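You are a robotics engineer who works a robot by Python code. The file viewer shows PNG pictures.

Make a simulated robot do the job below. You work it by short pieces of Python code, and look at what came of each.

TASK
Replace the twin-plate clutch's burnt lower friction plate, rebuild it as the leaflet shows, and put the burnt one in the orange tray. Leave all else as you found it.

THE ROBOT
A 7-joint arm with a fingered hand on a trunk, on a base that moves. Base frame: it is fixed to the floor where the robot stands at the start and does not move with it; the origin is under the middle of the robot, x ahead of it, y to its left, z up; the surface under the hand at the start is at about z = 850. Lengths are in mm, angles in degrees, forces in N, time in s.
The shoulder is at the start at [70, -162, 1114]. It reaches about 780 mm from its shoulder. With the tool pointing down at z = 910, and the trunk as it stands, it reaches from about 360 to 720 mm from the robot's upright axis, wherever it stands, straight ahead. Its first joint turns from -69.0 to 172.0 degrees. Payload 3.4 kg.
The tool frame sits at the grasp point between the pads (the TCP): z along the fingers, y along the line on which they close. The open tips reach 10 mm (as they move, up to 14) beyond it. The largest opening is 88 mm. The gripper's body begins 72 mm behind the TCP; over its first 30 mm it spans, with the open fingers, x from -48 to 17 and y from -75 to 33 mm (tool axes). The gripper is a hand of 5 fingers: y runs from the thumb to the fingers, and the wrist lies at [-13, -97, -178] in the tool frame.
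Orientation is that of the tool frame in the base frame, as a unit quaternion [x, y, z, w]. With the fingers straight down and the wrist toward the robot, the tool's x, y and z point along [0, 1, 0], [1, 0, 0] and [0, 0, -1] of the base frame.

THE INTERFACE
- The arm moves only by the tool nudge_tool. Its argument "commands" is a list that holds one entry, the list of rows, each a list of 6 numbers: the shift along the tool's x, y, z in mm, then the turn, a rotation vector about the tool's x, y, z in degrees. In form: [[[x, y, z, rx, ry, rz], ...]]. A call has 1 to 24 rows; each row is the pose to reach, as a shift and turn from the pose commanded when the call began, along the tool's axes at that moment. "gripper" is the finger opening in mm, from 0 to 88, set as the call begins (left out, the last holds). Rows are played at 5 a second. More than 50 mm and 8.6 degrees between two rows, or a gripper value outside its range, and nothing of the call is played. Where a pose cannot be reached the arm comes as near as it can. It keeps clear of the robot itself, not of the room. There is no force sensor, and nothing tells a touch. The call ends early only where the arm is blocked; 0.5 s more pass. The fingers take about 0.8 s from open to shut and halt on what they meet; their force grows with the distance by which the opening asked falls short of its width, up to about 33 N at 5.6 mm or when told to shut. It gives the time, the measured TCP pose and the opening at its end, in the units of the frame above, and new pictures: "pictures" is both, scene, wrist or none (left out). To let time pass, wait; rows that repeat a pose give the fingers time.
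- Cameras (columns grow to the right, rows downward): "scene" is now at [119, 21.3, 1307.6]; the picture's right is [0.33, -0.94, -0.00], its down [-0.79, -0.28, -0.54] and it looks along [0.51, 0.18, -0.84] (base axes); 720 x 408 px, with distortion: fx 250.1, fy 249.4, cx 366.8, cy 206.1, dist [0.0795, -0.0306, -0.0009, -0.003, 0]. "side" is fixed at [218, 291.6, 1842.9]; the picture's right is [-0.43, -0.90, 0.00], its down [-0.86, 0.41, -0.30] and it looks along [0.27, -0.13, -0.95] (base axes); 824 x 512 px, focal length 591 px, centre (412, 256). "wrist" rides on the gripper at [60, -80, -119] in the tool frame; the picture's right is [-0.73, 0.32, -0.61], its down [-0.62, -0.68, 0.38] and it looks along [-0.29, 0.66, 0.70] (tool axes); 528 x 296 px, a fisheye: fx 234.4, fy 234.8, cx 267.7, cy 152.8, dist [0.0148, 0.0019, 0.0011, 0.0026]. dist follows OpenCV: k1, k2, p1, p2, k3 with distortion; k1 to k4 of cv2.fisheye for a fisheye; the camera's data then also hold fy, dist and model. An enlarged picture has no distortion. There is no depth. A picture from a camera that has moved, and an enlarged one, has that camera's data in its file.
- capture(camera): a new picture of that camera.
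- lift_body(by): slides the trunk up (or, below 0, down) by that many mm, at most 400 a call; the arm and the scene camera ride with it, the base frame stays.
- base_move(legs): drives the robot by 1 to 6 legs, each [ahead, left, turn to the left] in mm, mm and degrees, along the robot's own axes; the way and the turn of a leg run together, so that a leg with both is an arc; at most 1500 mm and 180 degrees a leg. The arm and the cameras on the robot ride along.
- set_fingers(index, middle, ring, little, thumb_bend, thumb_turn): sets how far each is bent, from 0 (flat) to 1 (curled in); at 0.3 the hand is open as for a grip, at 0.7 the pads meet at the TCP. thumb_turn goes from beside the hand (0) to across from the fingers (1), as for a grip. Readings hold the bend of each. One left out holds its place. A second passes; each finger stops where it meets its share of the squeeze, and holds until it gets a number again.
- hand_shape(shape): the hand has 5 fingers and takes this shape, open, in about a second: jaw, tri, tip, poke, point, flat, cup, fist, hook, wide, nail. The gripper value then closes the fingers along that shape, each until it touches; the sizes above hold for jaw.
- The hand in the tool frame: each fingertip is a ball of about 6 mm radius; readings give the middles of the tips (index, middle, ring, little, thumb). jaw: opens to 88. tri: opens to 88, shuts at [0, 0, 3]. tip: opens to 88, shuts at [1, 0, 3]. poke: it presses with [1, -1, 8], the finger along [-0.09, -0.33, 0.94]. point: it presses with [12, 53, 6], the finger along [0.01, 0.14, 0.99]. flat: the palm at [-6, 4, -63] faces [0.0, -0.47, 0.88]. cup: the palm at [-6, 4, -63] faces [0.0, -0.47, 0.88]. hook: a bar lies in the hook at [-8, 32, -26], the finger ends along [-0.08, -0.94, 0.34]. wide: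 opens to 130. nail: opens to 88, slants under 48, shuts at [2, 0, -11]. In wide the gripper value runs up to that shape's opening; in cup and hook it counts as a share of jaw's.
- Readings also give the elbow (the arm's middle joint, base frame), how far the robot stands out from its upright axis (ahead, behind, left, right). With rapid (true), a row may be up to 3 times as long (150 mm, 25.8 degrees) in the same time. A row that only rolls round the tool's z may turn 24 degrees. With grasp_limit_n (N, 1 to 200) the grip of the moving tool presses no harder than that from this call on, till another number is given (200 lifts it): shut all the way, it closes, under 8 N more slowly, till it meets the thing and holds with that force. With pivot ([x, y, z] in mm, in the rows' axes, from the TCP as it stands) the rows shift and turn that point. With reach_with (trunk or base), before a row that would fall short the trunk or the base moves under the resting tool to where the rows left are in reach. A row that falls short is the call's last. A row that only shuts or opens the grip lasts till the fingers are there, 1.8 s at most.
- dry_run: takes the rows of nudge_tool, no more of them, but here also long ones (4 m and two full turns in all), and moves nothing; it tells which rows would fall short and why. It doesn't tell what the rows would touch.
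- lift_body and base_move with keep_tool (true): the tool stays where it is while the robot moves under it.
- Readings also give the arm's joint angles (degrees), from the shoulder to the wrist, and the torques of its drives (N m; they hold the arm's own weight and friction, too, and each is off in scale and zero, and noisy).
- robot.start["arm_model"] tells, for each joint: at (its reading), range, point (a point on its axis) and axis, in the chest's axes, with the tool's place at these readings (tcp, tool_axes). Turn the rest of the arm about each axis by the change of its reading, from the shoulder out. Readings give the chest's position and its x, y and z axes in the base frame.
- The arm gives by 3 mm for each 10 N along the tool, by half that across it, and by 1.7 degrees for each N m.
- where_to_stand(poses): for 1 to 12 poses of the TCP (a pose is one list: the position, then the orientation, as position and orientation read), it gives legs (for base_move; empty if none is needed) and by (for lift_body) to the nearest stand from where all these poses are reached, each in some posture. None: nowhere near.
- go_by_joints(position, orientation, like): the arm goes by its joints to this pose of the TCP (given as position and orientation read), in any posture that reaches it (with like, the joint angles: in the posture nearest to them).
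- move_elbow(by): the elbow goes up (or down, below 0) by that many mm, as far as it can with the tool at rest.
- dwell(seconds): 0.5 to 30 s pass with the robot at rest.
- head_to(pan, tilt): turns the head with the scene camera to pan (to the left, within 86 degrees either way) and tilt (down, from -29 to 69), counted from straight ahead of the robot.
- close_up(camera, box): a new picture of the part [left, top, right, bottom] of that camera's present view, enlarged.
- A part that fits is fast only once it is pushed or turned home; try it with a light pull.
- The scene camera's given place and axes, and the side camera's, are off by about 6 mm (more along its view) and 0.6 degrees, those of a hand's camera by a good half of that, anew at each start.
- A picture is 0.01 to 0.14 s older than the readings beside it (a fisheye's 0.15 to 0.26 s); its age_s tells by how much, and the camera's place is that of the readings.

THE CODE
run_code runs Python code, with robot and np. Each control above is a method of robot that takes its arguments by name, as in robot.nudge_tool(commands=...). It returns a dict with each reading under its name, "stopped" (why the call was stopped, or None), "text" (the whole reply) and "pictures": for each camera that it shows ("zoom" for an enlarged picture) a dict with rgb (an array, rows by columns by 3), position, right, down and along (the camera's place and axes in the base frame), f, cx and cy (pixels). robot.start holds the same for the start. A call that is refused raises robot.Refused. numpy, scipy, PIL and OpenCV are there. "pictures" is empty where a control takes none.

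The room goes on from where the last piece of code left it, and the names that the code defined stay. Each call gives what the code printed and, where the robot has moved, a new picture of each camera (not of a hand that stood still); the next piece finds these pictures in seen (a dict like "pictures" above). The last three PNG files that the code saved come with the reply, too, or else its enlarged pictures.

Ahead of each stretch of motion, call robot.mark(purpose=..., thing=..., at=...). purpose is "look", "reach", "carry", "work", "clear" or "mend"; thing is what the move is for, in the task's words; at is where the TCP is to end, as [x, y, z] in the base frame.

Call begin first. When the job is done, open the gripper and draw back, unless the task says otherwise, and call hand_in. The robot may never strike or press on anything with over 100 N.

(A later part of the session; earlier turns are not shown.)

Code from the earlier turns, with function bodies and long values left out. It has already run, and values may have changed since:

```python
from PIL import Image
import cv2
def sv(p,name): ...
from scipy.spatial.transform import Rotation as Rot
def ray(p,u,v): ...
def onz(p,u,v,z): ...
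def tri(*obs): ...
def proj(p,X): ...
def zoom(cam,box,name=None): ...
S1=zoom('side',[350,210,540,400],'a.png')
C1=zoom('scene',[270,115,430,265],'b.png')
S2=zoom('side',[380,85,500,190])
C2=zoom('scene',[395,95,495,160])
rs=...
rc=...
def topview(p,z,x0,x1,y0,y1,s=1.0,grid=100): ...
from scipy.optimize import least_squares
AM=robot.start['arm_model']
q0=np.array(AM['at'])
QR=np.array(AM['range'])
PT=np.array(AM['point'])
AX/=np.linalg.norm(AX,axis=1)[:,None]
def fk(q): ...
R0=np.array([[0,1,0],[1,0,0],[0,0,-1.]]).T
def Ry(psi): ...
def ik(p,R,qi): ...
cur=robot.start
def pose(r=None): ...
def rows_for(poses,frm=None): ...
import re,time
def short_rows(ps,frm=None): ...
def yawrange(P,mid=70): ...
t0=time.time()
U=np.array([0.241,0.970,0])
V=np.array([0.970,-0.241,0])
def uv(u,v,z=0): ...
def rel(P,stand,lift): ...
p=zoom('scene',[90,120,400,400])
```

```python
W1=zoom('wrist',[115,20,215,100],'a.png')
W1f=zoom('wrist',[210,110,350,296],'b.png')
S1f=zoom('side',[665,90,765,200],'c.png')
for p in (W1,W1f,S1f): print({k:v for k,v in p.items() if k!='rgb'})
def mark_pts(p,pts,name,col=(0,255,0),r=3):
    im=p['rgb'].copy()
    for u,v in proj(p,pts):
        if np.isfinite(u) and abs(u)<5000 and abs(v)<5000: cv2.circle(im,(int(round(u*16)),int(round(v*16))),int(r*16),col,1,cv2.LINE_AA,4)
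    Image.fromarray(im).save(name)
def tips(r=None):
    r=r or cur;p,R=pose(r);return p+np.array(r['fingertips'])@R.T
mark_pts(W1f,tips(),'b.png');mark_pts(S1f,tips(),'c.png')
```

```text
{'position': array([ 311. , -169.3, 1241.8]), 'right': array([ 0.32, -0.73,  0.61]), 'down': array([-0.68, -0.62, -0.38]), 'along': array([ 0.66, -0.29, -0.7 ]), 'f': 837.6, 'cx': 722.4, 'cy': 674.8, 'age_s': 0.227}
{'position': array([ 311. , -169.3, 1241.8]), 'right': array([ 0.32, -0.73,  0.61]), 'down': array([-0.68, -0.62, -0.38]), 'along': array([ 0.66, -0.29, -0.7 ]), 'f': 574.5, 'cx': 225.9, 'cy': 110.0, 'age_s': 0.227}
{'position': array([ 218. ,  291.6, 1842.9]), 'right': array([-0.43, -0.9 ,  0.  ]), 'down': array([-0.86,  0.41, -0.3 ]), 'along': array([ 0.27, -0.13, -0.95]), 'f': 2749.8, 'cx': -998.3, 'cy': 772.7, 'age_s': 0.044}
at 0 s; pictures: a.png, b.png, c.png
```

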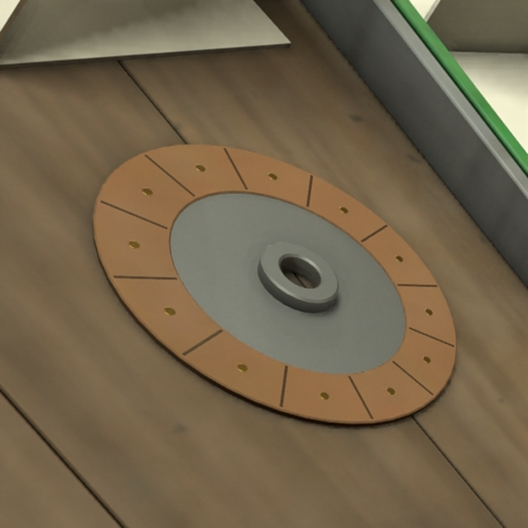

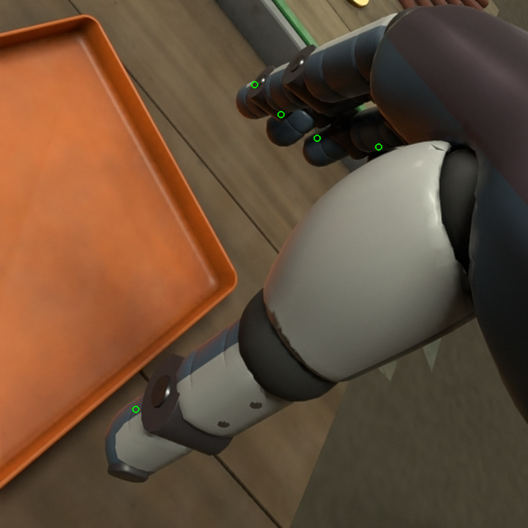

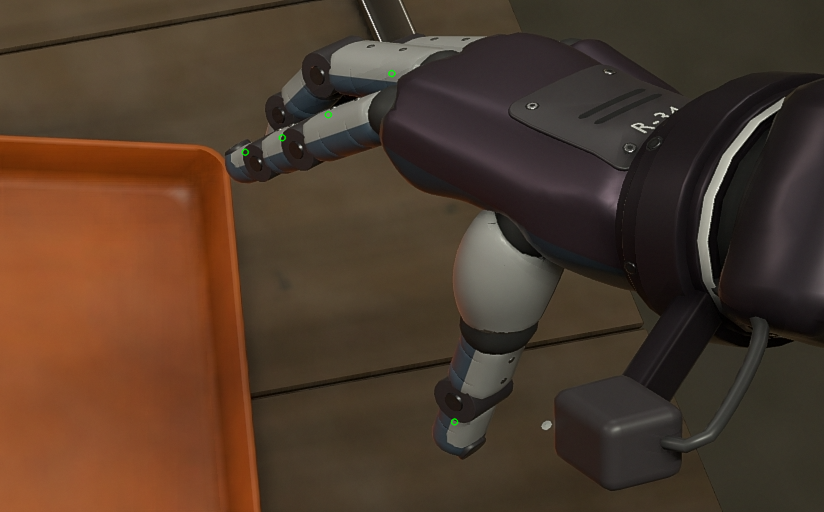

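```python
OBS=[]  # (cam, pic, id, u, v, sigma)
def blob(p,u,v,w=11):
    im=p['rgb'].astype(float)
    for it in range(3):
        iu,iv=int(round(u)),int(round(v))
        a=im[iv-w:iv+w+1,iu-w:iu+w+1]
        med=np.median(np.r_[a[0],a[-1],a[:,0],a[:,-1]],0)
        d=np.linalg.norm(a-med,axis=2); m=(d>0.35*np.percentile(d,97)).astype(np.uint8)
        n,l=cv2.connectedComponents(cv2.morphologyEx(m,cv2.MORPH_CLOSE,np.ones((3,3))))
        yy,xx=np.mgrid[-w:w+1,-w:w+1]
        k=max(range(1,n),key=lambda k:((l==k)*np.exp(-(xx**2+yy**2)/40.)).sum())
        u=iu+xx[l==k].mean();v=iv+yy[l==k].mean()
    return u,v
def add(cam,p,id,u,v,s=0.7): OBS.append((cam,p,id,float(u),float(v),s))
riv=[]
for i in range(12):
    a=blob(S2,*rs[i]);b=blob(C2,*rc[(i+1)%12]);add('side',S2,f'r{i}',*a);add('scene',C2,f'r{i}',*b)
    riv.append(tri((S2,*a),(C2,*b))[0])
rw=np.array([(200,168),(273,176),(345,210),(399,258),(429,312),(427,359),(391,391),(324,395),(242,368),(170,311),(134,244),(147,191)])
pr=proj(W1,riv)
for i in range(12):
    j=np.argmin(np.linalg.norm(rw-pr[i],axis=1)); b=blob(W1,*rw[j],9); add('wrist',W1,f'r{i}',*b); print(i,pr[i],np.array(b))
st=(*uv(390,-115)[:2],-14); print(st)
for nm,P,mid in [('A',[491,123,975],40),('B',[317,76,975],70),('C',[361,250,975],70),('ringgrip',[440,200,940],60),('s1',uv(490,300,865),60),('s2',uv(700,300,865),60),('s3',uv(440,490,865),50),('s4',uv(640,470,865),50)]:
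    Pr=rel(P,st,100); print(nm,Pr,yawrange(Pr,mid))
ZA=zoom('side',[420,217,448,245]);ZB=zoom('side',[500,302,528,330]);ZC=zoom('side',[381,326,409,354])
def crop(p,c,w,s): 
    return cv2.resize(p['rgb'][int(c[1])-w:int(c[1])+w,int(c[0])-w:int(c[0])+w],None,fx=s,fy=s,interpolation=cv2.INTER_CUBIC)
Image.fromarray(np.hstack([z['rgb'][:,156:668] for z in (ZA,ZB,ZC)])).save('a.png'); print(ZA['f'])
```

```text
0 [426.27 295.  ] [428.8  311.43]
1 [423.89 342.78] [426.82 359.12]
2 [386.93 373.7 ] [390.85 390.77]
3 [319.36 377.09] [324.22 395.39]
4 [236.03 347.29] [241.99 367.51]
5 [162.79 289.02] [169.7  311.03]
6 [127.29 221.82] [133.78 244.22]
7 [141.08 168.78] [146.89 191.15]
8 [195.34 146.13] [200.16 167.75]
9 [268.75 156.04] [272.45 176.14]
10 [341.11 191.39] [344.06 209.78]
11 [396.75 241.15] [399.24 258.21]
(np.float64(-17.560000000000002), np.float64(406.015), -14)
A [ 561.92 -151.58  875.  ] (-90, 110)
B [ 404.46 -239.27  875.  ] (-60, 170)
C [405.06 -59.8  875.  ] (-60, 180)
ringgrip [493.81 -89.2  840.  ] (-70, 150)
s1 [414.71 100.29 765.  ] (-60, 180)
s2 [414.53 310.18 765.  ] (50, 90)
s3 [604.65  50.47 765.  ] (-50, 80)
s4 [584.5  250.35 765.  ] None
9452.6
at 0 s; pictures: scene, wrist, side, a.png
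```

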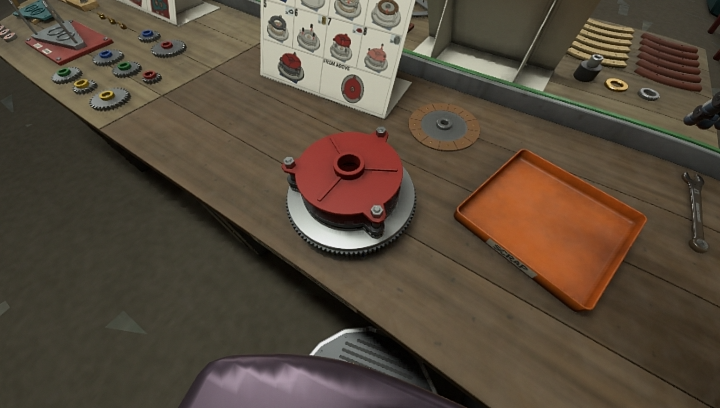

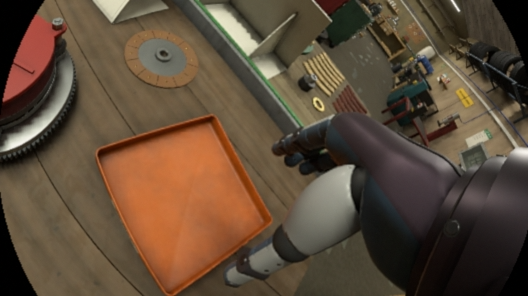

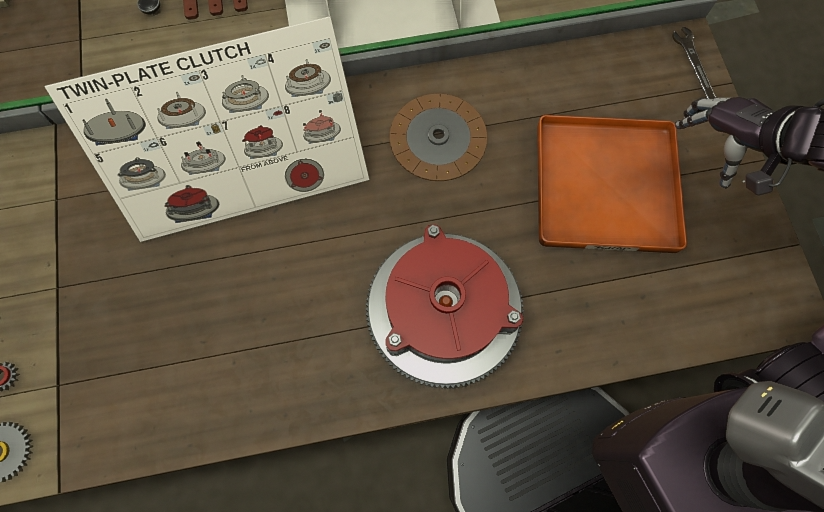

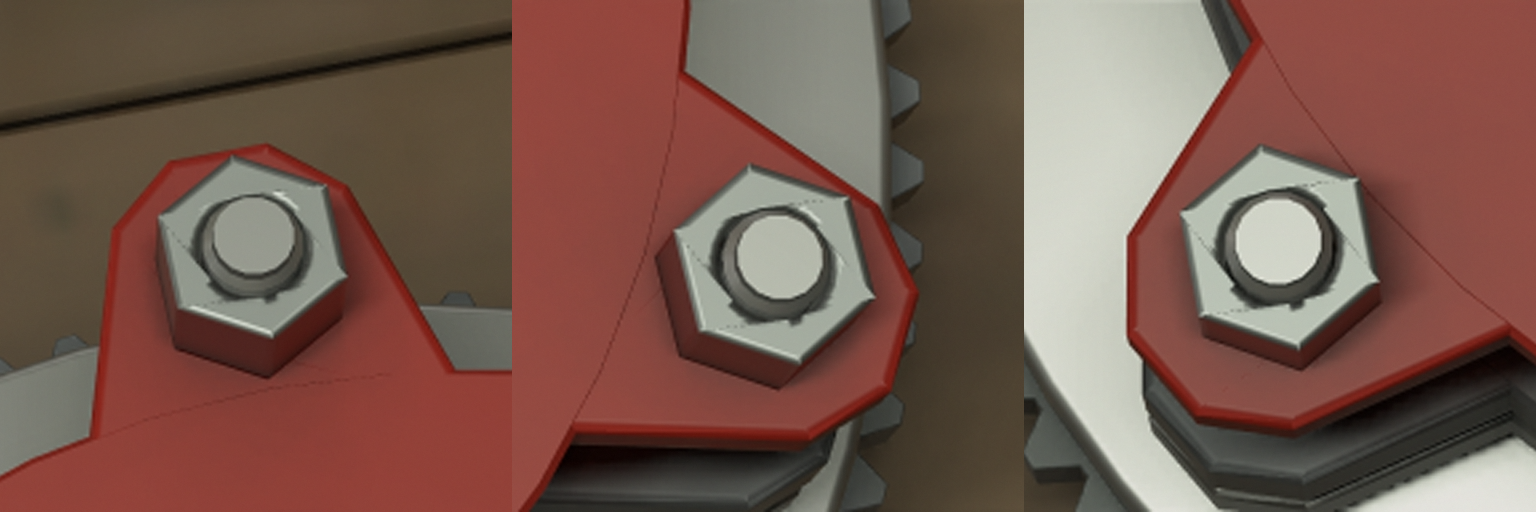

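```python
add('side',S1,'A',381,53.5,1);add('side',S1,'B',598,286,1);add('side',S1,'C',277,347.5,1)
C1A=zoom('scene',[362,117,402,147]);C1B=zoom('scene',[357,195,397,225]);C1C=zoom('scene',[269,147,309,177])
Image.fromarray(np.hstack([z['rgb'][:,160:560] for z in (C1A,C1B,C1C)])).save('a.png')
def show(r,keys=('position','orientation','finger_gap','stopped','joint angles','robot x, y, heading','chest position')):
    print({k:r.get(k) for k in keys})
robot.mark(purpose='reach',thing='clutch nuts',at=[311,110,1123])
cur=robot.base_move(legs=[[-65,423,-14]]);show(cur)
cur=robot.lift_body(by=100,keep_tool=True);show(cur)
cur=robot.head_to(pan=-8,tilt=52);show(cur)
```

```text
{'position': [310.8, 97.1, 1123.0], 'orientation': [0.787, 0.617, 0.001, -0.003], 'finger_gap': 87.5, 'stopped': None, 'joint angles': [156.4, 68.4, -121.2, 128.4, 96.1, -80.7, 56.8], 'robot x, y, heading': [-12.9, 419.1, -13.5], 'chest position': [-14.2, 411.7, 1114.1]}
{'position': [310.5, 99.7, 1122.6], 'orientation': [0.786, 0.618, 0.001, 0.0], 'finger_gap': 87.5, 'stopped': None, 'joint angles': [146.4, 74.6, -129.3, 140.1, 77.2, -73.0, 65.6], 'robot x, y, heading': [-12.8, 419.2, -13.5], 'chest position': [-16.0, 414.5, 1214.3]}
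{'position': [310.5, 99.6, 1123.0], 'orientation': [0.786, 0.618, 0.001, 0.0], 'finger_gap': 87.5, 'stopped': None, 'joint angles': [146.5, 74.6, -129.3, 140.0, 77.4, -73.1, 65.6], 'robot x, y, heading': [-12.8, 419.2, -13.5], 'chest position': [-15.9, 414.4, 1213.9]}
at 6 s; pictures: scene, wrist, side, a.png
```

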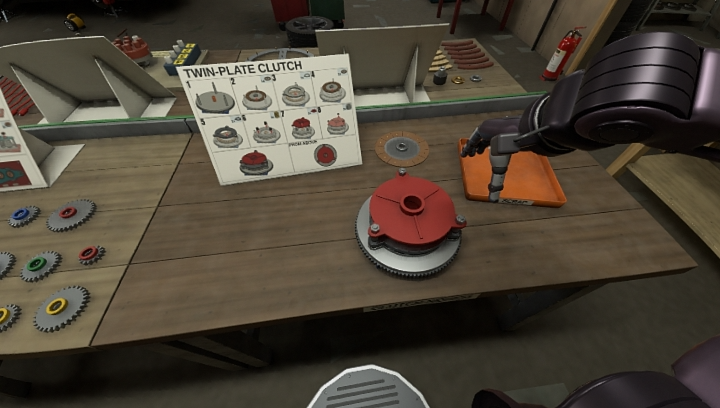

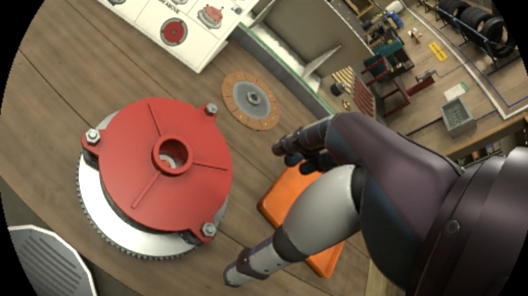

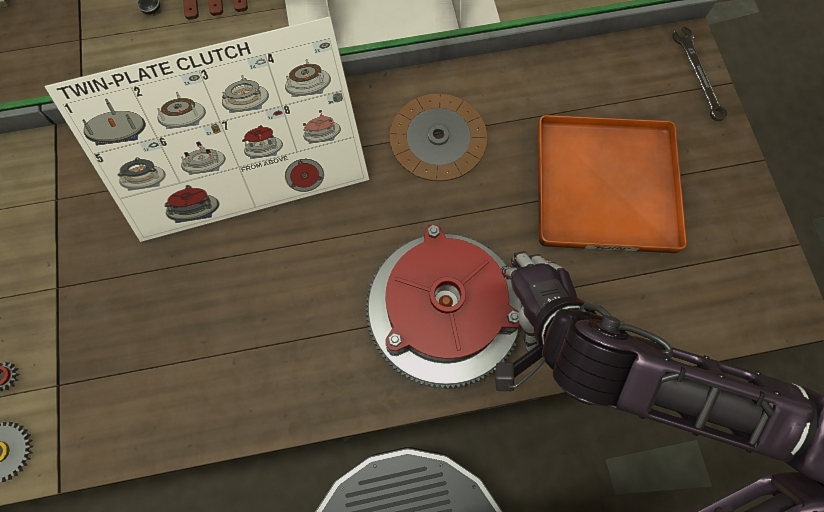

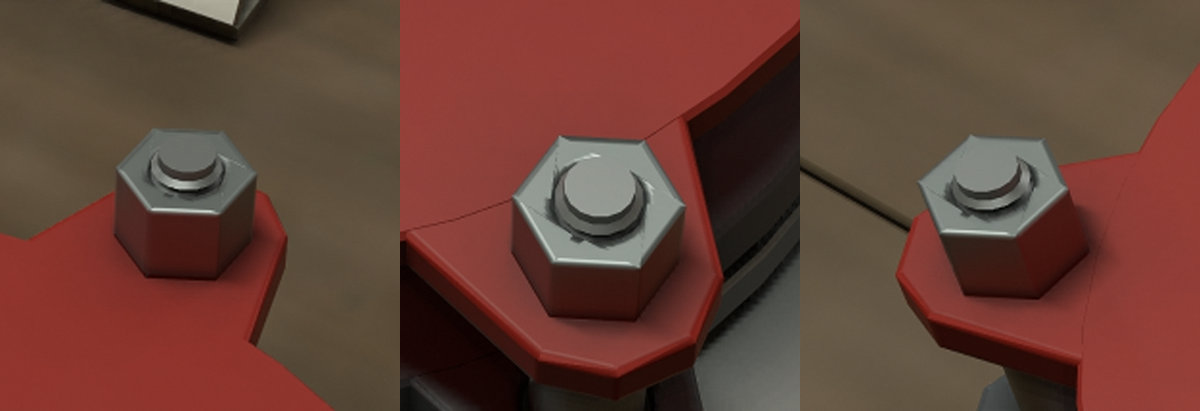

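```python
add('scene',C1A,'A',160+187,156,2);add('scene',C1B,'B',160+603-400,188,2);add('scene',C1C,'C',160+987-800,177,2)
STUD=dict(A=np.array([490.9,123.5,983.]),B=np.array([317.5,75.8,981]),C=np.array([361.6,250.5,984.]))
def zoom_at(cam,X,half,name=None):
    p=robot.capture(camera=cam)['pictures'][cam]
    u,v=proj(p,X)[0]; H,W=p['rgb'].shape[:2]
    u=min(max(u,half),W-half);v=min(max(v,half),H-half)
    return zoom(cam,[round(u-half),round(v-half),round(u+half),round(v+half)],name)
def sq(p):
    im=p['rgb'];H,W=im.shape[:2];o=(W-H)//2;return im[:,o:o+H],o
zc={k:zoom_at('scene',STUD[k],15) for k in 'ABC'};zw={k:zoom_at('wrist',STUD[k],25) for k in 'ABC'}
print([sq(z)[1] for z in zc.values()],[z['rgb'].shape for z in list(zc.values())+list(zw.values())])
Image.fromarray(np.hstack([sq(z)[0] for z in zc.values()])).save('a.png')
Image.fromarray(np.hstack([sq(z)[0] for z in zw.values()])).save('b.png')
p=zoom('scene',[340,180,500,320],'c.png');C3=p
```

```text
[154, 154, 154] [(411, 720, 3), (411, 720, 3), (411, 720, 3), (528, 528, 3), (528, 528, 3), (528, 528, 3)]
at 6 s; pictures: a.png, b.png, c.png
```

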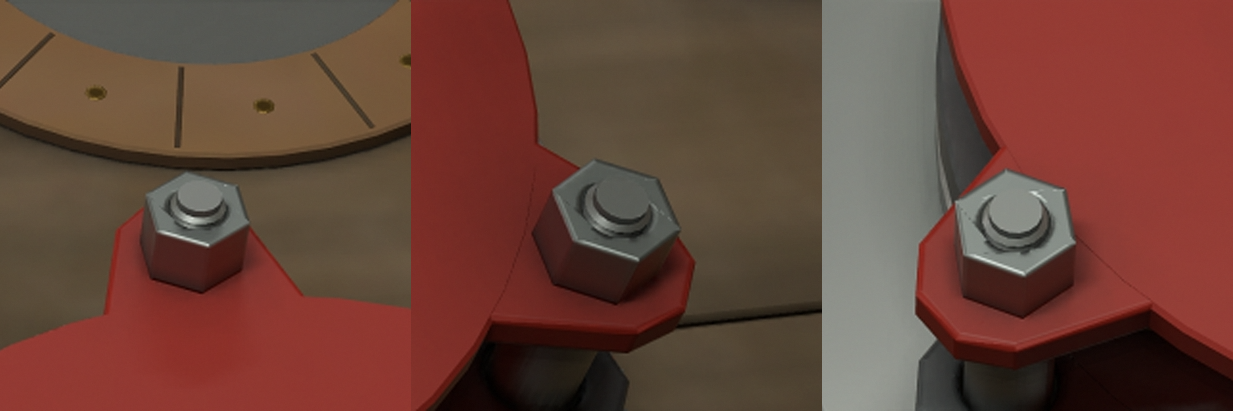

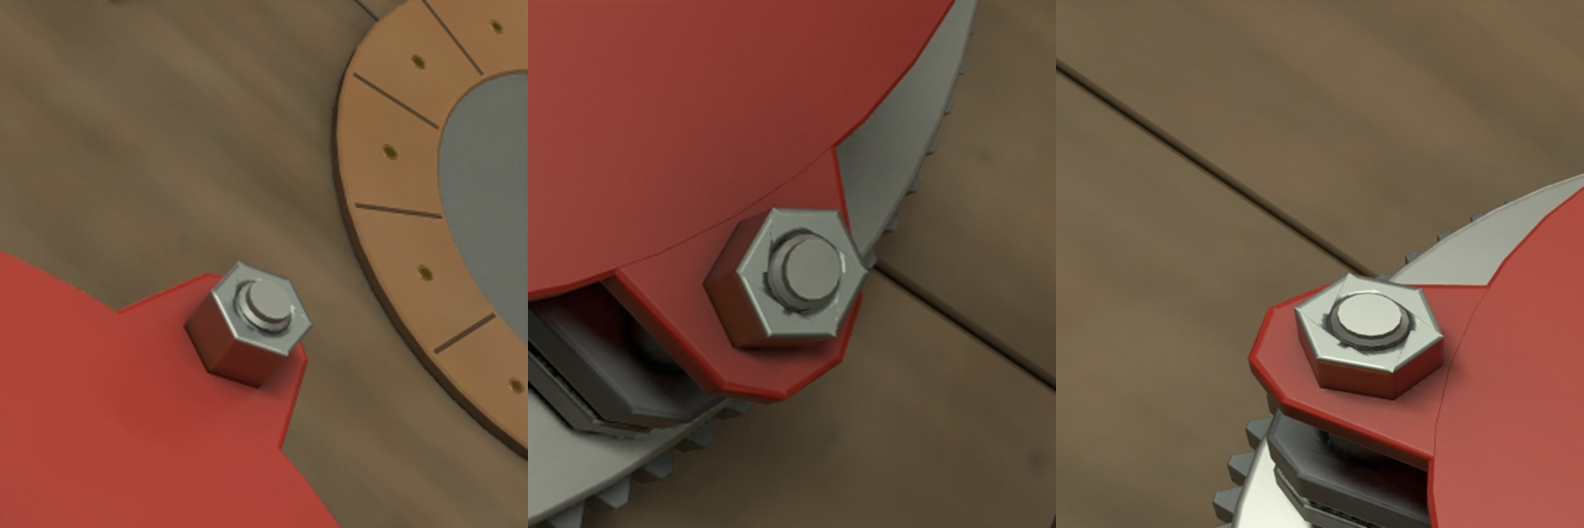

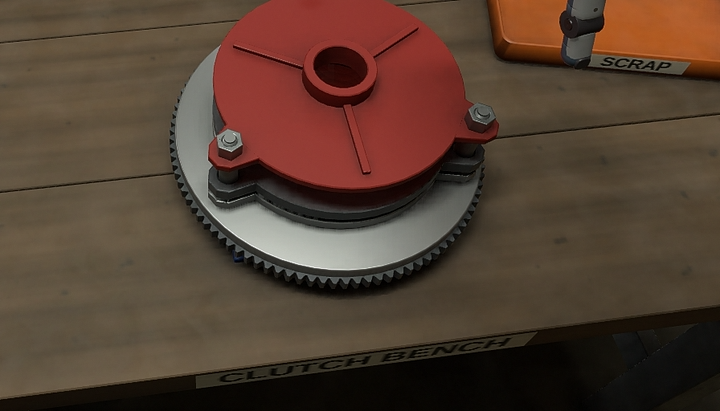

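```python
OBS[:]=[o for o in OBS if not(o[0]=='side' and o[2] in 'ABC')]
add('side',ZA,'A',156+254,234,2);add('side',ZB,'B',156+780-512,257,2);add('side',ZC,'C',156+1279-1024,240,2)
add('scene',zc['A'],'A',154+200,196,2);add('scene',zc['B'],'B',154+622-411,199,2);add('scene',zc['C'],'C',154+1016-822,214,2)
add('wrist',zw['A'],'A',268,299,2);add('wrist',zw['B'],'B',812-528,269,2);add('wrist',zw['C'],'C',1370-1056,315,2)
CAL={c:np.zeros(6) for c in('side','scene','wrist')}
def fix(p,cam,x=None):
    x=CAL[cam] if x is None else x
    M=np.array([p['right'],p['down'],p['along']],float).T
    u_,_,vt=np.linalg.svd(M);M=u_@vt
    M2=M@Rot.from_rotvec(np.radians(x[3:])).as_matrix()
    q=dict(p);q.update(position=np.array(p['position'])+M@x[:3],right=M2[:,0],down=M2[:,1],along=M2[:,2]);return q
PTS={}
def ba(verbose=True):
    ids=sorted({o[2] for o in OBS})
    X0=np.array([PTS[i] if i in PTS else tri(*[(fix(o[1],o[0]),o[3],o[4]) for o in OBS if o[2]==i])[0] for i in ids])
    cams=['side','scene','wrist']
    pics={}
    for o in OBS: pics.setdefault(id(o[1]),[]).append(o)
    def res(x,det=False):
        X=x[18:].reshape(-1,3);out=[];D=[]
        for os_ in pics.values():
            c=os_[0][0];q=fix(os_[0][1],c,x[6*cams.index(c):6*cams.index(c)+6])
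            XX=X[[ids.index(o[2]) for o in os_]];e=proj(q,XX)-np.array([o[3:5] for o in os_])
            mm=np.linalg.norm(XX-q['position'],axis=1)/q['f']
            sig=np.hypot(np.array([o[5] for o in os_])*mm,0.1 if c=='side' else 0.3*np.sqrt(len(os_)/3+.5))
            out.append((e*(mm/sig)[:,None]).ravel());D+=[(c,o[2],ee*m) for o,ee,m in zip(os_,e,mm)]
        if det: return D
        pr=np.r_[[4,4,8,.4,.4,.4],[4,4,8,.4,.4,.4],[2.5,2.5,4.5,.25,.25,.25]]
        out.append(x[:18]/pr)
        out.append([(X[ids.index(a)][2]-X[ids.index(b)][2])/0.2 for a,b in(('A','B'),('A','C'))])
        zs=np.array([X[ids.index(f'r{i}')][2] for i in range(12)]);out.append((zs-zs.mean())/.3)
        return np.concatenate(out)
    s=least_squares(res,np.r_[np.concatenate([CAL[c] for c in cams]),X0.ravel()],loss='soft_l1',f_scale=2)
    for i,c in enumerate(cams): CAL[c]=s.x[6*i:6*i+6]
    for i,k in enumerate(ids): PTS[k]=s.x[18:].reshape(-1,3)[i]
    sd=np.sqrt(np.diag(np.linalg.inv(s.jac.T@s.jac)))
    if verbose:
        print(CAL,s.cost)
        for k in ids:
            if k[0]!='r' or k=='r0': print(k,PTS[k],sd[18:].reshape(-1,3)[ids.index(k)])
        print([(c,i,e) for c,i,e in res(s.x,True) if i[0]!='r' or i=='r0'])
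ba()
def add_rivets(cam,half,w=9):
    p=zoom_at(cam,np.mean([PTS[f'r{i}'] for i in range(12)],0),half)
    q=fix(p,cam);pr=proj(q,[PTS[f'r{i}'] for i in range(12)]);return p,pr
pc,prc=add_rivets('scene',20);pw,prw=add_rivets('wrist',34)
mark_pts(fix(pc,'scene'),[PTS[f'r{i}'] for i in range(12)],'a.png');mark_pts(fix(pw,'wrist'),[PTS[f'r{i}'] for i in range(12)],'b.png')
```

```text
{'side': array([-1.48, -0.48, -0.7 ,  0.12,  0.04, -0.05]), 'scene': array([ 1.41,  1.57,  8.18, -0.02,  0.03,  0.12]), 'wrist': array([-0.89, -3.1 ,  0.86, -0.06,  0.11,  0.42])} 5.94164513170743
A [495.33 121.88 975.29] [0.64 0.85 2.99]
B [319.61  73.46 975.3 ] [0.88 0.98 2.99]
C [365.46 249.76 975.24] [0.81 1.   2.99]
r0 [754.27 -45.15 855.14] [1.44 1.02 3.19]
[('side', 'r0', array([ 0.02, -0.02])), ('scene', 'r0', array([-0.02, -0.11])), ('wrist', 'r0', array([-0.19,  0.05])), ('scene', 'A', array([0.1 , 0.02])), ('scene', 'B', array([-0.2,  0.3])), ('scene', 'C', array([ 0.15, -0.27])), ('side', 'A', array([-0.06,  0.01])), ('side', 'B', array([-0.01, -0.08])), ('side', 'C', array([0.03, 0.05])), ('scene', 'A', array([-0.15,  0.06])), ('scene', 'B', array([ 0.1 , -0.14])), ('scene', 'C', array([ 0.1 , -0.11])), ('wrist', 'A', array([0.13, 0.26])), ('wrist', 'B', array([-0.04, -0.06])), ('wrist', 'C', array([-0.25,  0.01]))]
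at 6 s; pictures: a.png, b.png
```

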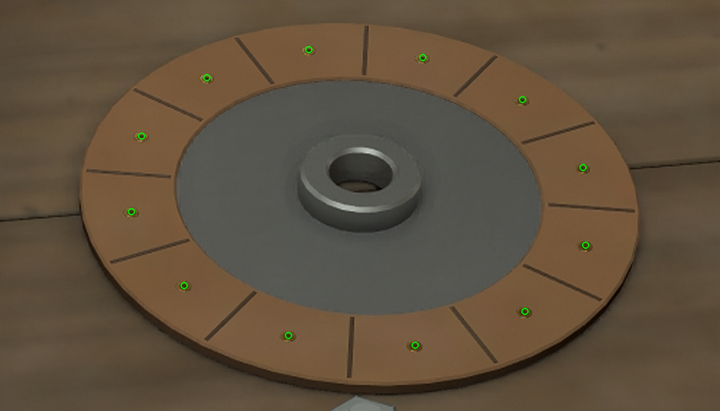

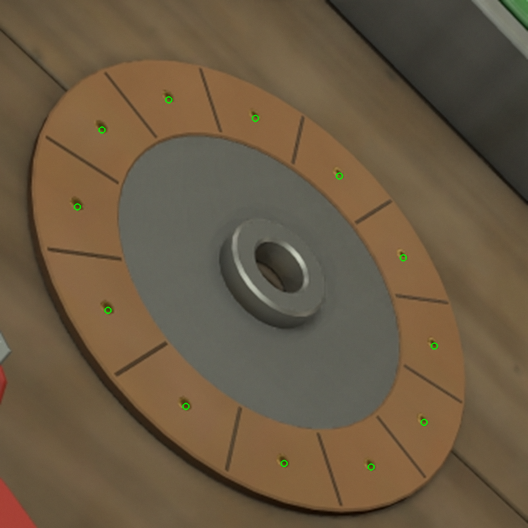

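```python
for i in range(12):
    add('scene',pc,f'r{i}',*blob(pc,*prc[i],13),1);add('wrist',pw,f'r{i}',*blob(pw,*prw[i],10),1)
ba()
def draw_tips(p,cam,r=None):
    q=fix(p,cam);im=p['rgb'].copy()
    for X in tips(r):
        u,v=proj(q,X)[0];rad=6*q['f']/((X-q['position'])@q['along'])
        cv2.circle(im,(int(u*16),int(v*16)),int(rad*16),(0,255,0),1,cv2.LINE_AA,4)
    return im
a=zoom_at('wrist',tips()[1],28);b=zoom_at('wrist',tips()[4],32)
Image.fromarray(np.hstack([draw_tips(a,'wrist'),draw_tips(b,'wrist')])).save('a.png')
c=zoom_at('scene',(tips()[1]+tips()[4])/2,40)
Image.fromarray(draw_tips(c,'scene')).save('b.png')
Image.fromarray(draw_tips(S1f,'side',robot.start)).save('c.png')
```

```text
{'side': array([-0.03, -0.61, -2.25,  0.11, -0.07,  0.08]), 'scene': array([ 1.33,  2.75,  7.98,  0.1 , -0.01,  0.25]), 'wrist': array([-1.28, -3.6 ,  0.42, -0.2 ,  0.14,  0.53])} 8.514783365045734
A [495.59 121.95 974.83] [0.48 0.79 2.97]
B [319.38  73.8  974.82] [0.63 0.95 2.97]
C [365.7  250.33 974.81] [0.56 0.85 2.97]
r0 [754.8  -45.45 854.52] [0.63 0.84 3.11]
[('side', 'r0', array([-0.01,  0.01])), ('scene', 'r0', array([-0.05, -0.07])), ('wrist', 'r0', array([-0.21, -0.11])), ('scene', 'A', array([0.14, 0.06])), ('scene', 'B', array([-0.29,  0.2 ])), ('scene', 'C', array([ 0.21, -0.21])), ('side', 'A', array([-0.04,  0.  ])), ('side', 'B', array([-0.01, -0.06])), ('side', 'C', array([0.03, 0.04])), ('scene', 'A', array([-0.13,  0.14])), ('scene', 'B', array([ 0.29, -0.14])), ('scene', 'C', array([-0.03, -0.08])), ('wrist', 'A', array([0.09, 0.08])), ('wrist', 'B', array([-0.03, -0.15])), ('wrist', 'C', array([-0.23,  0.1 ])), ('scene', 'r0', array([ 0.  , -0.17])), ('wrist', 'r0', array([0.35, 0.12]))]
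at 6 s; pictures: a.png, b.png, c.png
```

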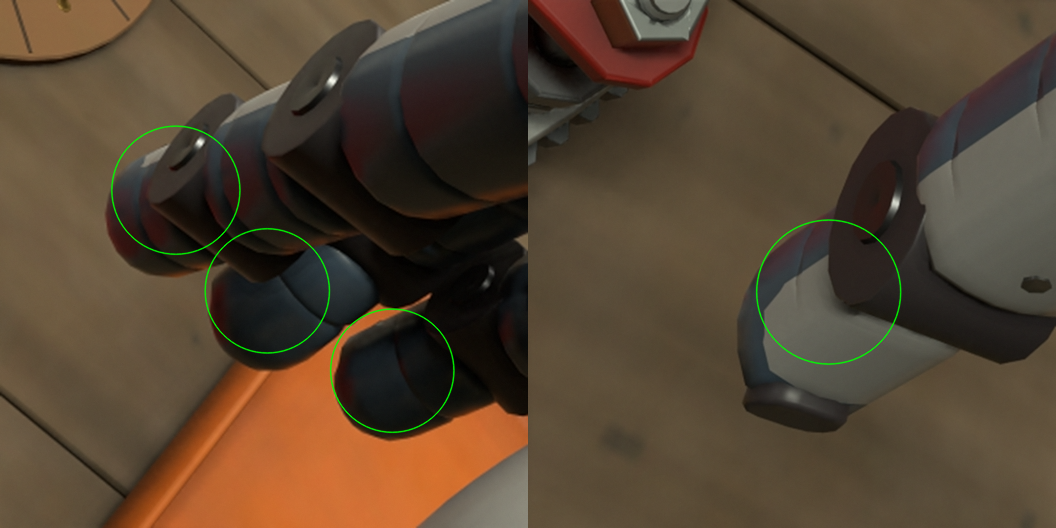

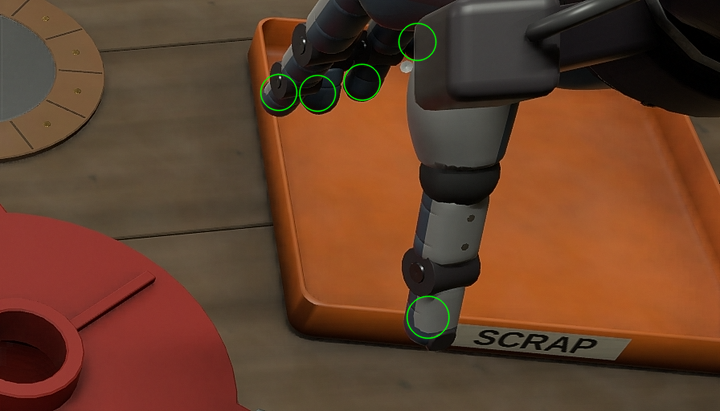

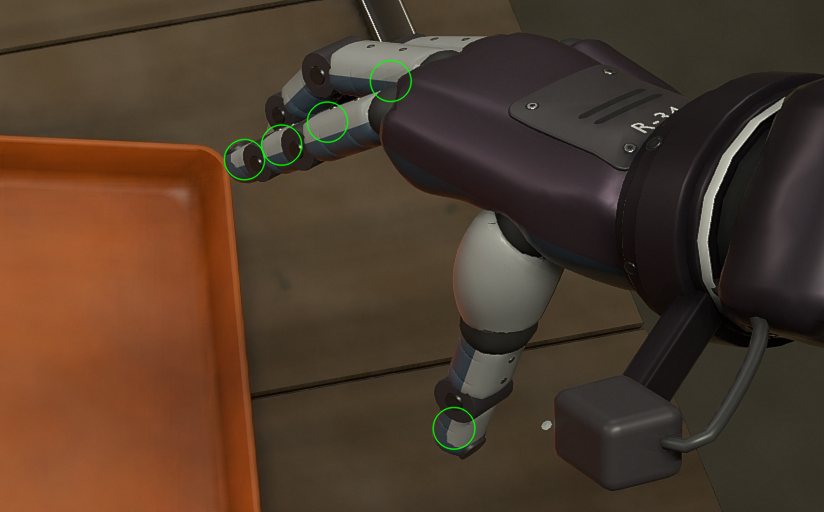

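```python
CEN=np.mean([PTS[k] for k in 'ABC'],0);print(CEN,[ (np.linalg.norm((PTS[k]-CEN)[:2]),np.degrees(np.arctan2(*(PTS[k]-CEN)[1::-1]))) for k in 'ABC'])
def T(*obs): return tri(*[(fix(p,c),u,v) for c,p,u,v in obs])
# nut B corners (top and bottom)
print('top',T(('side',ZB,156+799-512,362),('scene',zc['B'],154+636-411,263),('wrist',zw['B'],768-528,335)))
print('bot',T(('side',ZB,156+779-512,388),('scene',zc['B'],154+616-411,302),('wrist',zw['B'],734-528,347)))
print('top',T(('side',ZB,156+675-512,232),('scene',zc['B'],154+552-411,191),('wrist',zw['B'],773-528,208)))
print('top',T(('side',ZB,156+874-512,297),('scene',zc['B'],154+680-411,232),('wrist',zw['B'],835-528,335)))
def circ(c,r,z,n=120): 
    a=np.linspace(0,2*np.pi,n);return np.c_[c[0]+r*np.cos(a),c[1]+r*np.sin(a),np.full(n,z)]
def overlay(p,cam,curves,name=None,dots=True):
    q=fix(p,cam);im=p['rgb'].copy();cols=[(0,255,0),(0,255,255),(255,255,0),(255,0,255),(80,80,255),(255,255,255)]
    for i,cv in enumerate(curves):
        for u,v in proj(q,cv):
            if abs(u)<5000 and abs(v)<5000: cv2.circle(im,(int(u*16),int(v*16)),10,cols[i%6],-1,cv2.LINE_AA,4)
    if name: Image.fromarray(im).save(name)
    return im
def fitc(obs,fixc=None):
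    # obs: list of (cam,pic,[(u,v)..]); horizontal circle
    rays=[ray(fix(p,c),u,v) for c,p,L in obs for u,v in L]
    def res(x):
        c=fixc[:2] if fixc is not None else x[2:4]
        return [np.linalg.norm((o+d*(x[0]-o[2])/d[2])[:2]-c)-x[1] for o,d in rays]
    g=np.mean([(o+d*(930-o[2])/d[2])[:2] for o,d in rays],0)
    s=least_squares(res,[930,50]+([] if fixc is not None else list(g)));return s.x,np.abs(s.fun).max()
print('cover',fitc([('side',S1,[(252,235),(583,235),(420,398),(300,118),(530,118)]),('scene',C1,[(210,170),(503,150),(350,46),(340,270)])],CEN))
print('hub',fitc([('side',S1,[(372,226),(467,226),(419,179),(419,273)]),('scene',C1,[(313,131),(399,131),(356,98),(356,164)])],CEN))
print('fly',fitc([('side',S1,[(208,270),(415,465)]),('scene',C1,[(188,228),(534,215),(360,366)])],CEN))
Cz=zoom_at('scene',CEN-[0,0,40],60);Cz2=zoom_at('scene',PTS['C']-[0,0,30],22);Cz3=zoom_at('scene',PTS['B']-[0,0,30],22)
overlay(Cz,'scene',[circ(CEN,92,961),circ(CEN,26,974),circ(CEN,122,914)],'a.png')
def ruler(P,z0,z1): return np.array([[P[0],P[1],z] for z in np.arange(z0,z1+.1,5)])
tipC=CEN+(PTS['C']-CEN)*118/105.4
overlay(Cz2,'scene',[ruler(tipC,910,975),ruler(PTS['C'],910,975)],'b.png')
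sv(Cz3,'c.png')
```

```text
[393.56 148.69 974.82] [(np.float64(105.48070396784605), np.float64(-14.686671433495924)), (np.float64(105.40967969636478), np.float64(-134.72709848060578)), (np.float64(105.38077045973021), np.float64(105.32656435038798))]
top (array([310.42,  75.92, 970.48]), [0.18, 0.31, 0.28])
bot (array([310.01,  76.42, 960.53]), [0.08, 0.32, 0.27])
top (array([326.28,  80.66, 971.36]), [0.18, 0.25, 0.27])
top (array([312.73,  66.6 , 970.83]), [0.17, 0.18, 0.29])
cover (array([960.76,  94.78]), np.float64(1.494138220717943))
hub (array([974.9 ,  27.23]), np.float64(0.6362139834856286))
fly (array([894.37, 124.8 ]), np.float64(0.8078555222710122))
at 6 s; pictures: a.png, b.png, c.png
```

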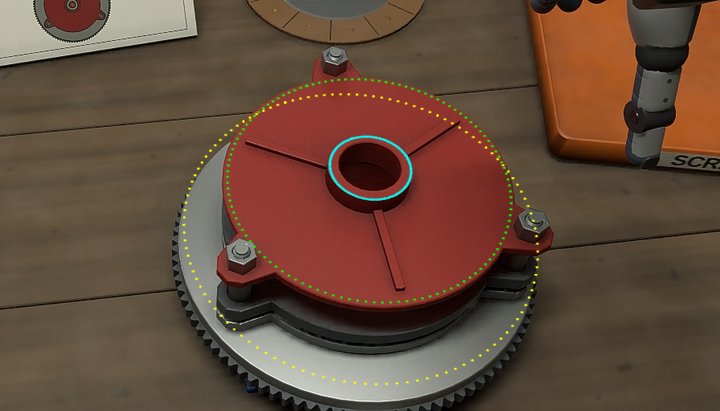

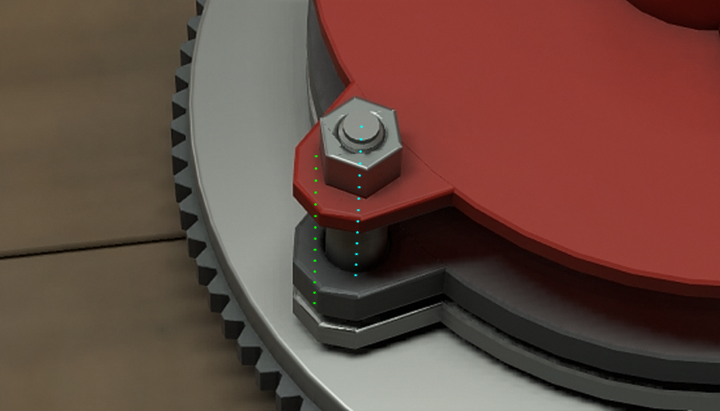

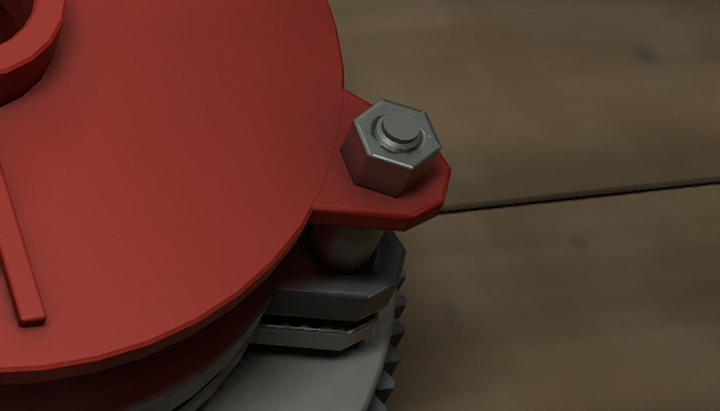

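```python
from scipy.spatial.transform import Slerp
cmd=pose()
def asR(a): return Ry(a) if np.isscalar(a) else np.array(a)
def yaw(R=None):
    R=pose()[1] if R is None else R
    return np.degrees(np.arctan2(R[1,1],R[0,1]))
def plan(way,start,blend=25,acc=16,wmax=8.0):
    P=[np.array(start[0],float)]+[np.array(w[0],float) for w in way];Rs=[start[1]]+[asR(w[1]) for w in way]
    vs=[w[2] if len(w)>2 else 45 for w in way];n=len(way)
    sl=Slerp(np.arange(n+1),Rot.from_matrix(np.array(Rs)))
    L=[max(np.linalg.norm(P[i+1]-P[i]),1e-6) for i in range(n)]
    ts=np.linspace(0,n,200*n+1);lin=lambda t:np.array([np.interp(t,np.arange(n+1),[p[k] for p in P]) for k in range(3)]).T
    X=lin(ts)
    for i in range(1,n):
        b=way[i-1][3] if len(way[i-1])>3 else blend
        r=min(b,L[i-1]*.45,L[i]*.45)
        if r<.5: continue
        t0,t1=i-r/L[i-1],i+r/L[i];a,c=lin(t0),lin(t1)
        m=(ts>t0)&(ts<t1);s=np.interp(ts[m],[t0,i,t1],[0,.5,1])[:,None]
        X[m]=(1-s)**2*a+2*s*(1-s)*P[i]+s*s*c
    RR=sl(ts);dp=np.linalg.norm(np.diff(X,axis=0),axis=1);da=np.degrees((RR[1:]*RR[:-1].inv()).magnitude())
    ds=np.maximum(np.maximum(dp,da*45/wmax),1e-9)
    vm=np.array([vs[min(int(t),n-1)] for t in ts[:-1]],float);vm=np.minimum(45,vm*ds/np.maximum(dp,1e-9))
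    v=np.r_[vm,vm[-1]];v[0]=min(v[0],6);v[-1]=min(v[-1],4)
    for i in range(len(ds)): v[i+1]=min(v[i+1],np.sqrt(v[i]**2+2*acc*ds[i]))
    for i in range(len(ds)-1,-1,-1): v[i]=min(v[i],np.sqrt(v[i+1]**2+2*acc*ds[i]))
    t=np.r_[0,np.cumsum(ds/((v[1:]+v[:-1])/2))];N=max(1,int(np.ceil(t[-1]-1e-6)))
    tt=np.interp(np.arange(1,N+1)*t[-1]/N,t,ts)
    return [(np.array([np.interp(x,ts,X[:,k]) for k in range(3)]),sl(min(x,n)).as_matrix()) for x in tt]
def play(ps,start,**kw):
    global cur,cmd
    base=start
    k=int(np.ceil(len(ps)/24));per=int(np.ceil(len(ps)/k))
    for i in range(0,len(ps),per):
        ch=ps[i:i+per]
        cur=robot.nudge_tool(commands=[rows_for(ch,base)],**kw);base=ch[-1];cmd=base
        kw.pop('gripper',None)
        if cur['stopped'] or 'short' in cur['text']: print('!!',cur['text']);return False
    return True
def st():
    p,R=pose();print('t',cur['time'],'tcp',p,'yaw %.1f'%yaw(R),'tilt',np.degrees(R[:2,2]),'err',p-cmd[0],'gap',cur['finger_gap'],'q',cur['joint angles'],'tq',cur['joint torques'])
def go(way,sync=False,check=True,blend=25,acc=16,wmax=8.0,**kw):
    start=pose() if sync else cmd
    ps=plan(way,start,blend,acc,wmax)
    if check and 'reach_with' not in kw:
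        sub=ps[::int(np.ceil(len(ps)/23))]+[ps[-1]]
        s,t=short_rows(sub,start)
        if s: print('DRY',t);raise RuntimeError('unreachable')
    ok=play(ps,start,**kw);st();return ok
def grip(g,n=1,**kw):
    global cur
    cur=robot.nudge_tool(commands=[[[0,0,0,0,0,0]]*n],gripper=g,**kw);st();print('tips',cur['fingertips'])
def P3(p,z): return np.array([p[0],p[1],z],float)
robot.mark(purpose='reach',thing='near right cover nut',at=P3(PTS['B'],995).tolist())
cur=robot.hand_shape(shape='tri');print(cur['fingertips'],cur['bend'])
go([(P3(PTS['B'],1020),15.3),(P3(PTS['B'],995),15.3,20)],sync=True,gripper=32)
print(cur['fingertips'],cur['bend'])
w=zoom_at('wrist',P3(PTS['B'],980),45);c=zoom_at('scene',P3(PTS['B'],985),25)
Image.fromarray(draw_tips(w,'wrist')).save('a.png');Image.fromarray(draw_tips(c,'scene')).save('b.png')
```

```text
[[7.1, 48.8, 2.0], [-7.6, 49.8, 3.5], [-20.6, -6.0, -43.1], [-31.3, -8.7, -47.8], [-0.5, -49.7, 1.1]] [0.31, 0.3, 0.93, 0.92, 0.3, 0.97]
t 9.4 tcp [317.1  75.4 995.4] yaw 15.4 tilt [-0.11  0.23] err [-2.28  1.6   0.4 ] gap 32.2 q [119.3, 84.5, -129.5, 129.7, 72.5, -45.3, 21.8] tq [6.05, -5.47, 5.74, 0.21, -0.03, 0.37, 0.03]
[[6.6, 21.2, 3.2], [-6.7, 22.4, 3.2], [-20.9, -6.2, -46.2], [-31.0, -7.0, -51.9], [-1.0, -23.3, 1.1]] [0.56, 0.55, 0.95, 0.96, 0.55, 1.0]
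at 9 s; pictures: scene, wrist, side, a.png, b.png
```

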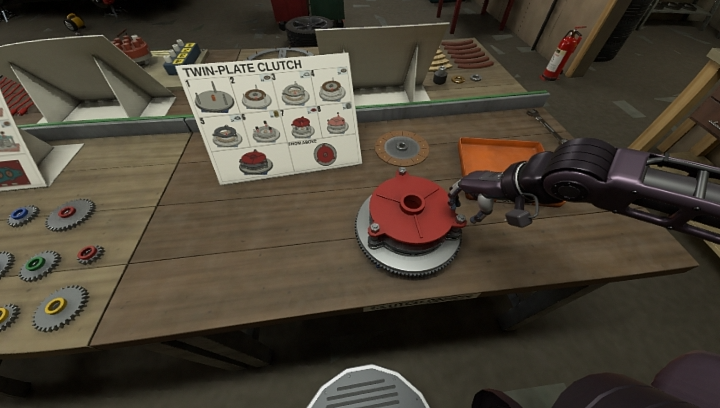

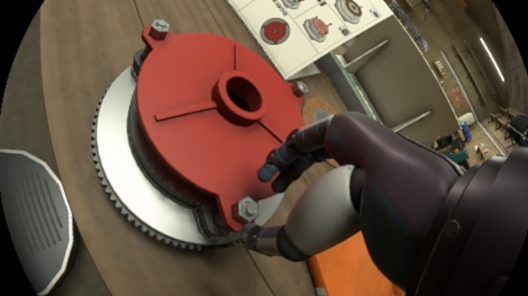

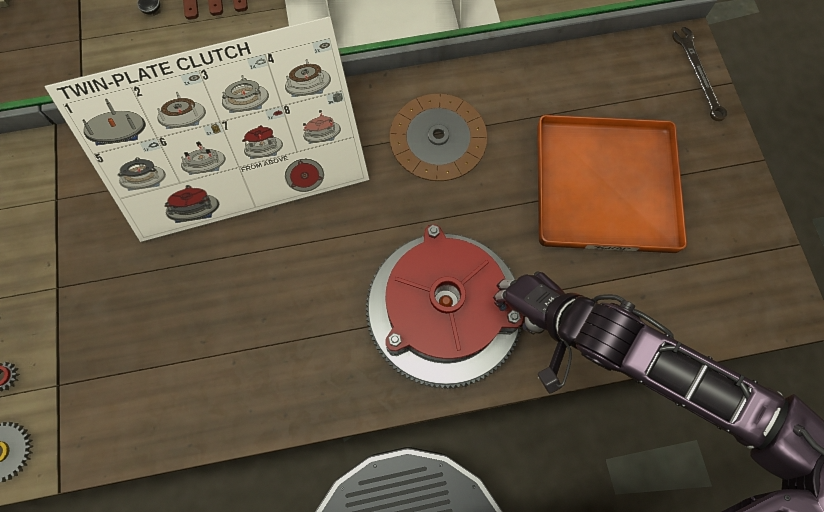

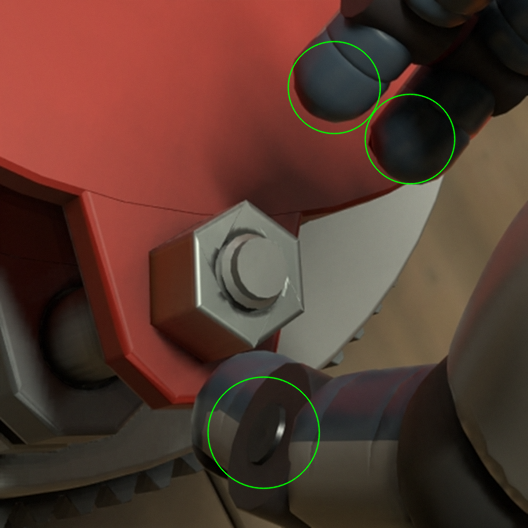

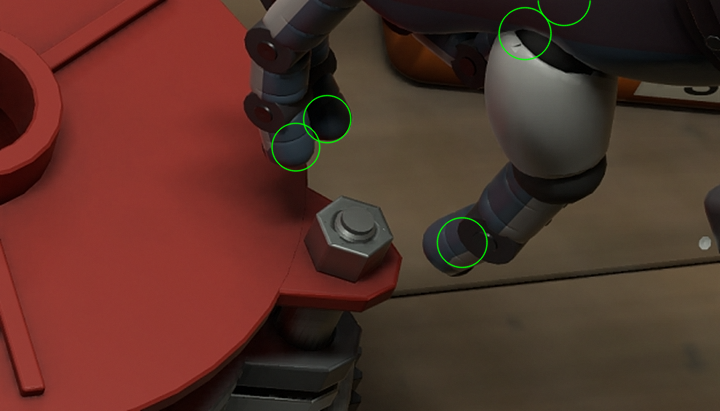

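```python
add('wrist',w,'B',260,266,2);add('scene',c,'B',357,219,2)
def at_tool(P,psi,off): return np.array(P,float)-asR(psi)@np.array(off,float)
NOFF=[-0.3,-0.6,0]
go([(at_tool(P3(PTS['B'],985),15.3,NOFF),15.3,12),(at_tool(P3(PTS['B'],970.5),15.3,NOFF),15.3,8)],sync=True)
grip(0,2)
w=zoom_at('wrist',P3(PTS['B'],968),35);c=zoom_at('scene',P3(PTS['B'],970),18)
Image.fromarray(draw_tips(w,'wrist')).save('a.png');sv(c,'b.png')
```

```text
t 10.4 tcp [322.6  74.8 971.5] yaw 15.5 tilt [ 0.23 -0.46] err [2.72 0.55 1.  ] gap 32.2 q [114.9, 82.8, -131.1, 128.4, 66.3, -40.6, 24.9] tq [5.25, -4.04, 4.89, 0.44, -0.03, 0.21, -0.02]
t 12.3 tcp [314.9  75.6 971.2] yaw 15.5 tilt [-0.25  0.05] err [-4.98  1.35  0.7 ] gap 0.2 q [115.0, 83.1, -131.2, 128.8, 67.2, -41.0, 24.5] tq [8.86, -6.13, 8.51, -4.21, -2.04, 1.81, -0.19]
tips [[7.7, 3.6, 3.4], [-8.6, -12.3, -6.9], [-20.4, -5.9, -49.7], [-29.9, -6.2, -54.9], [1.5, -3.2, -0.5]]
at 12 s; pictures: scene, wrist, side, a.png, b.png
```

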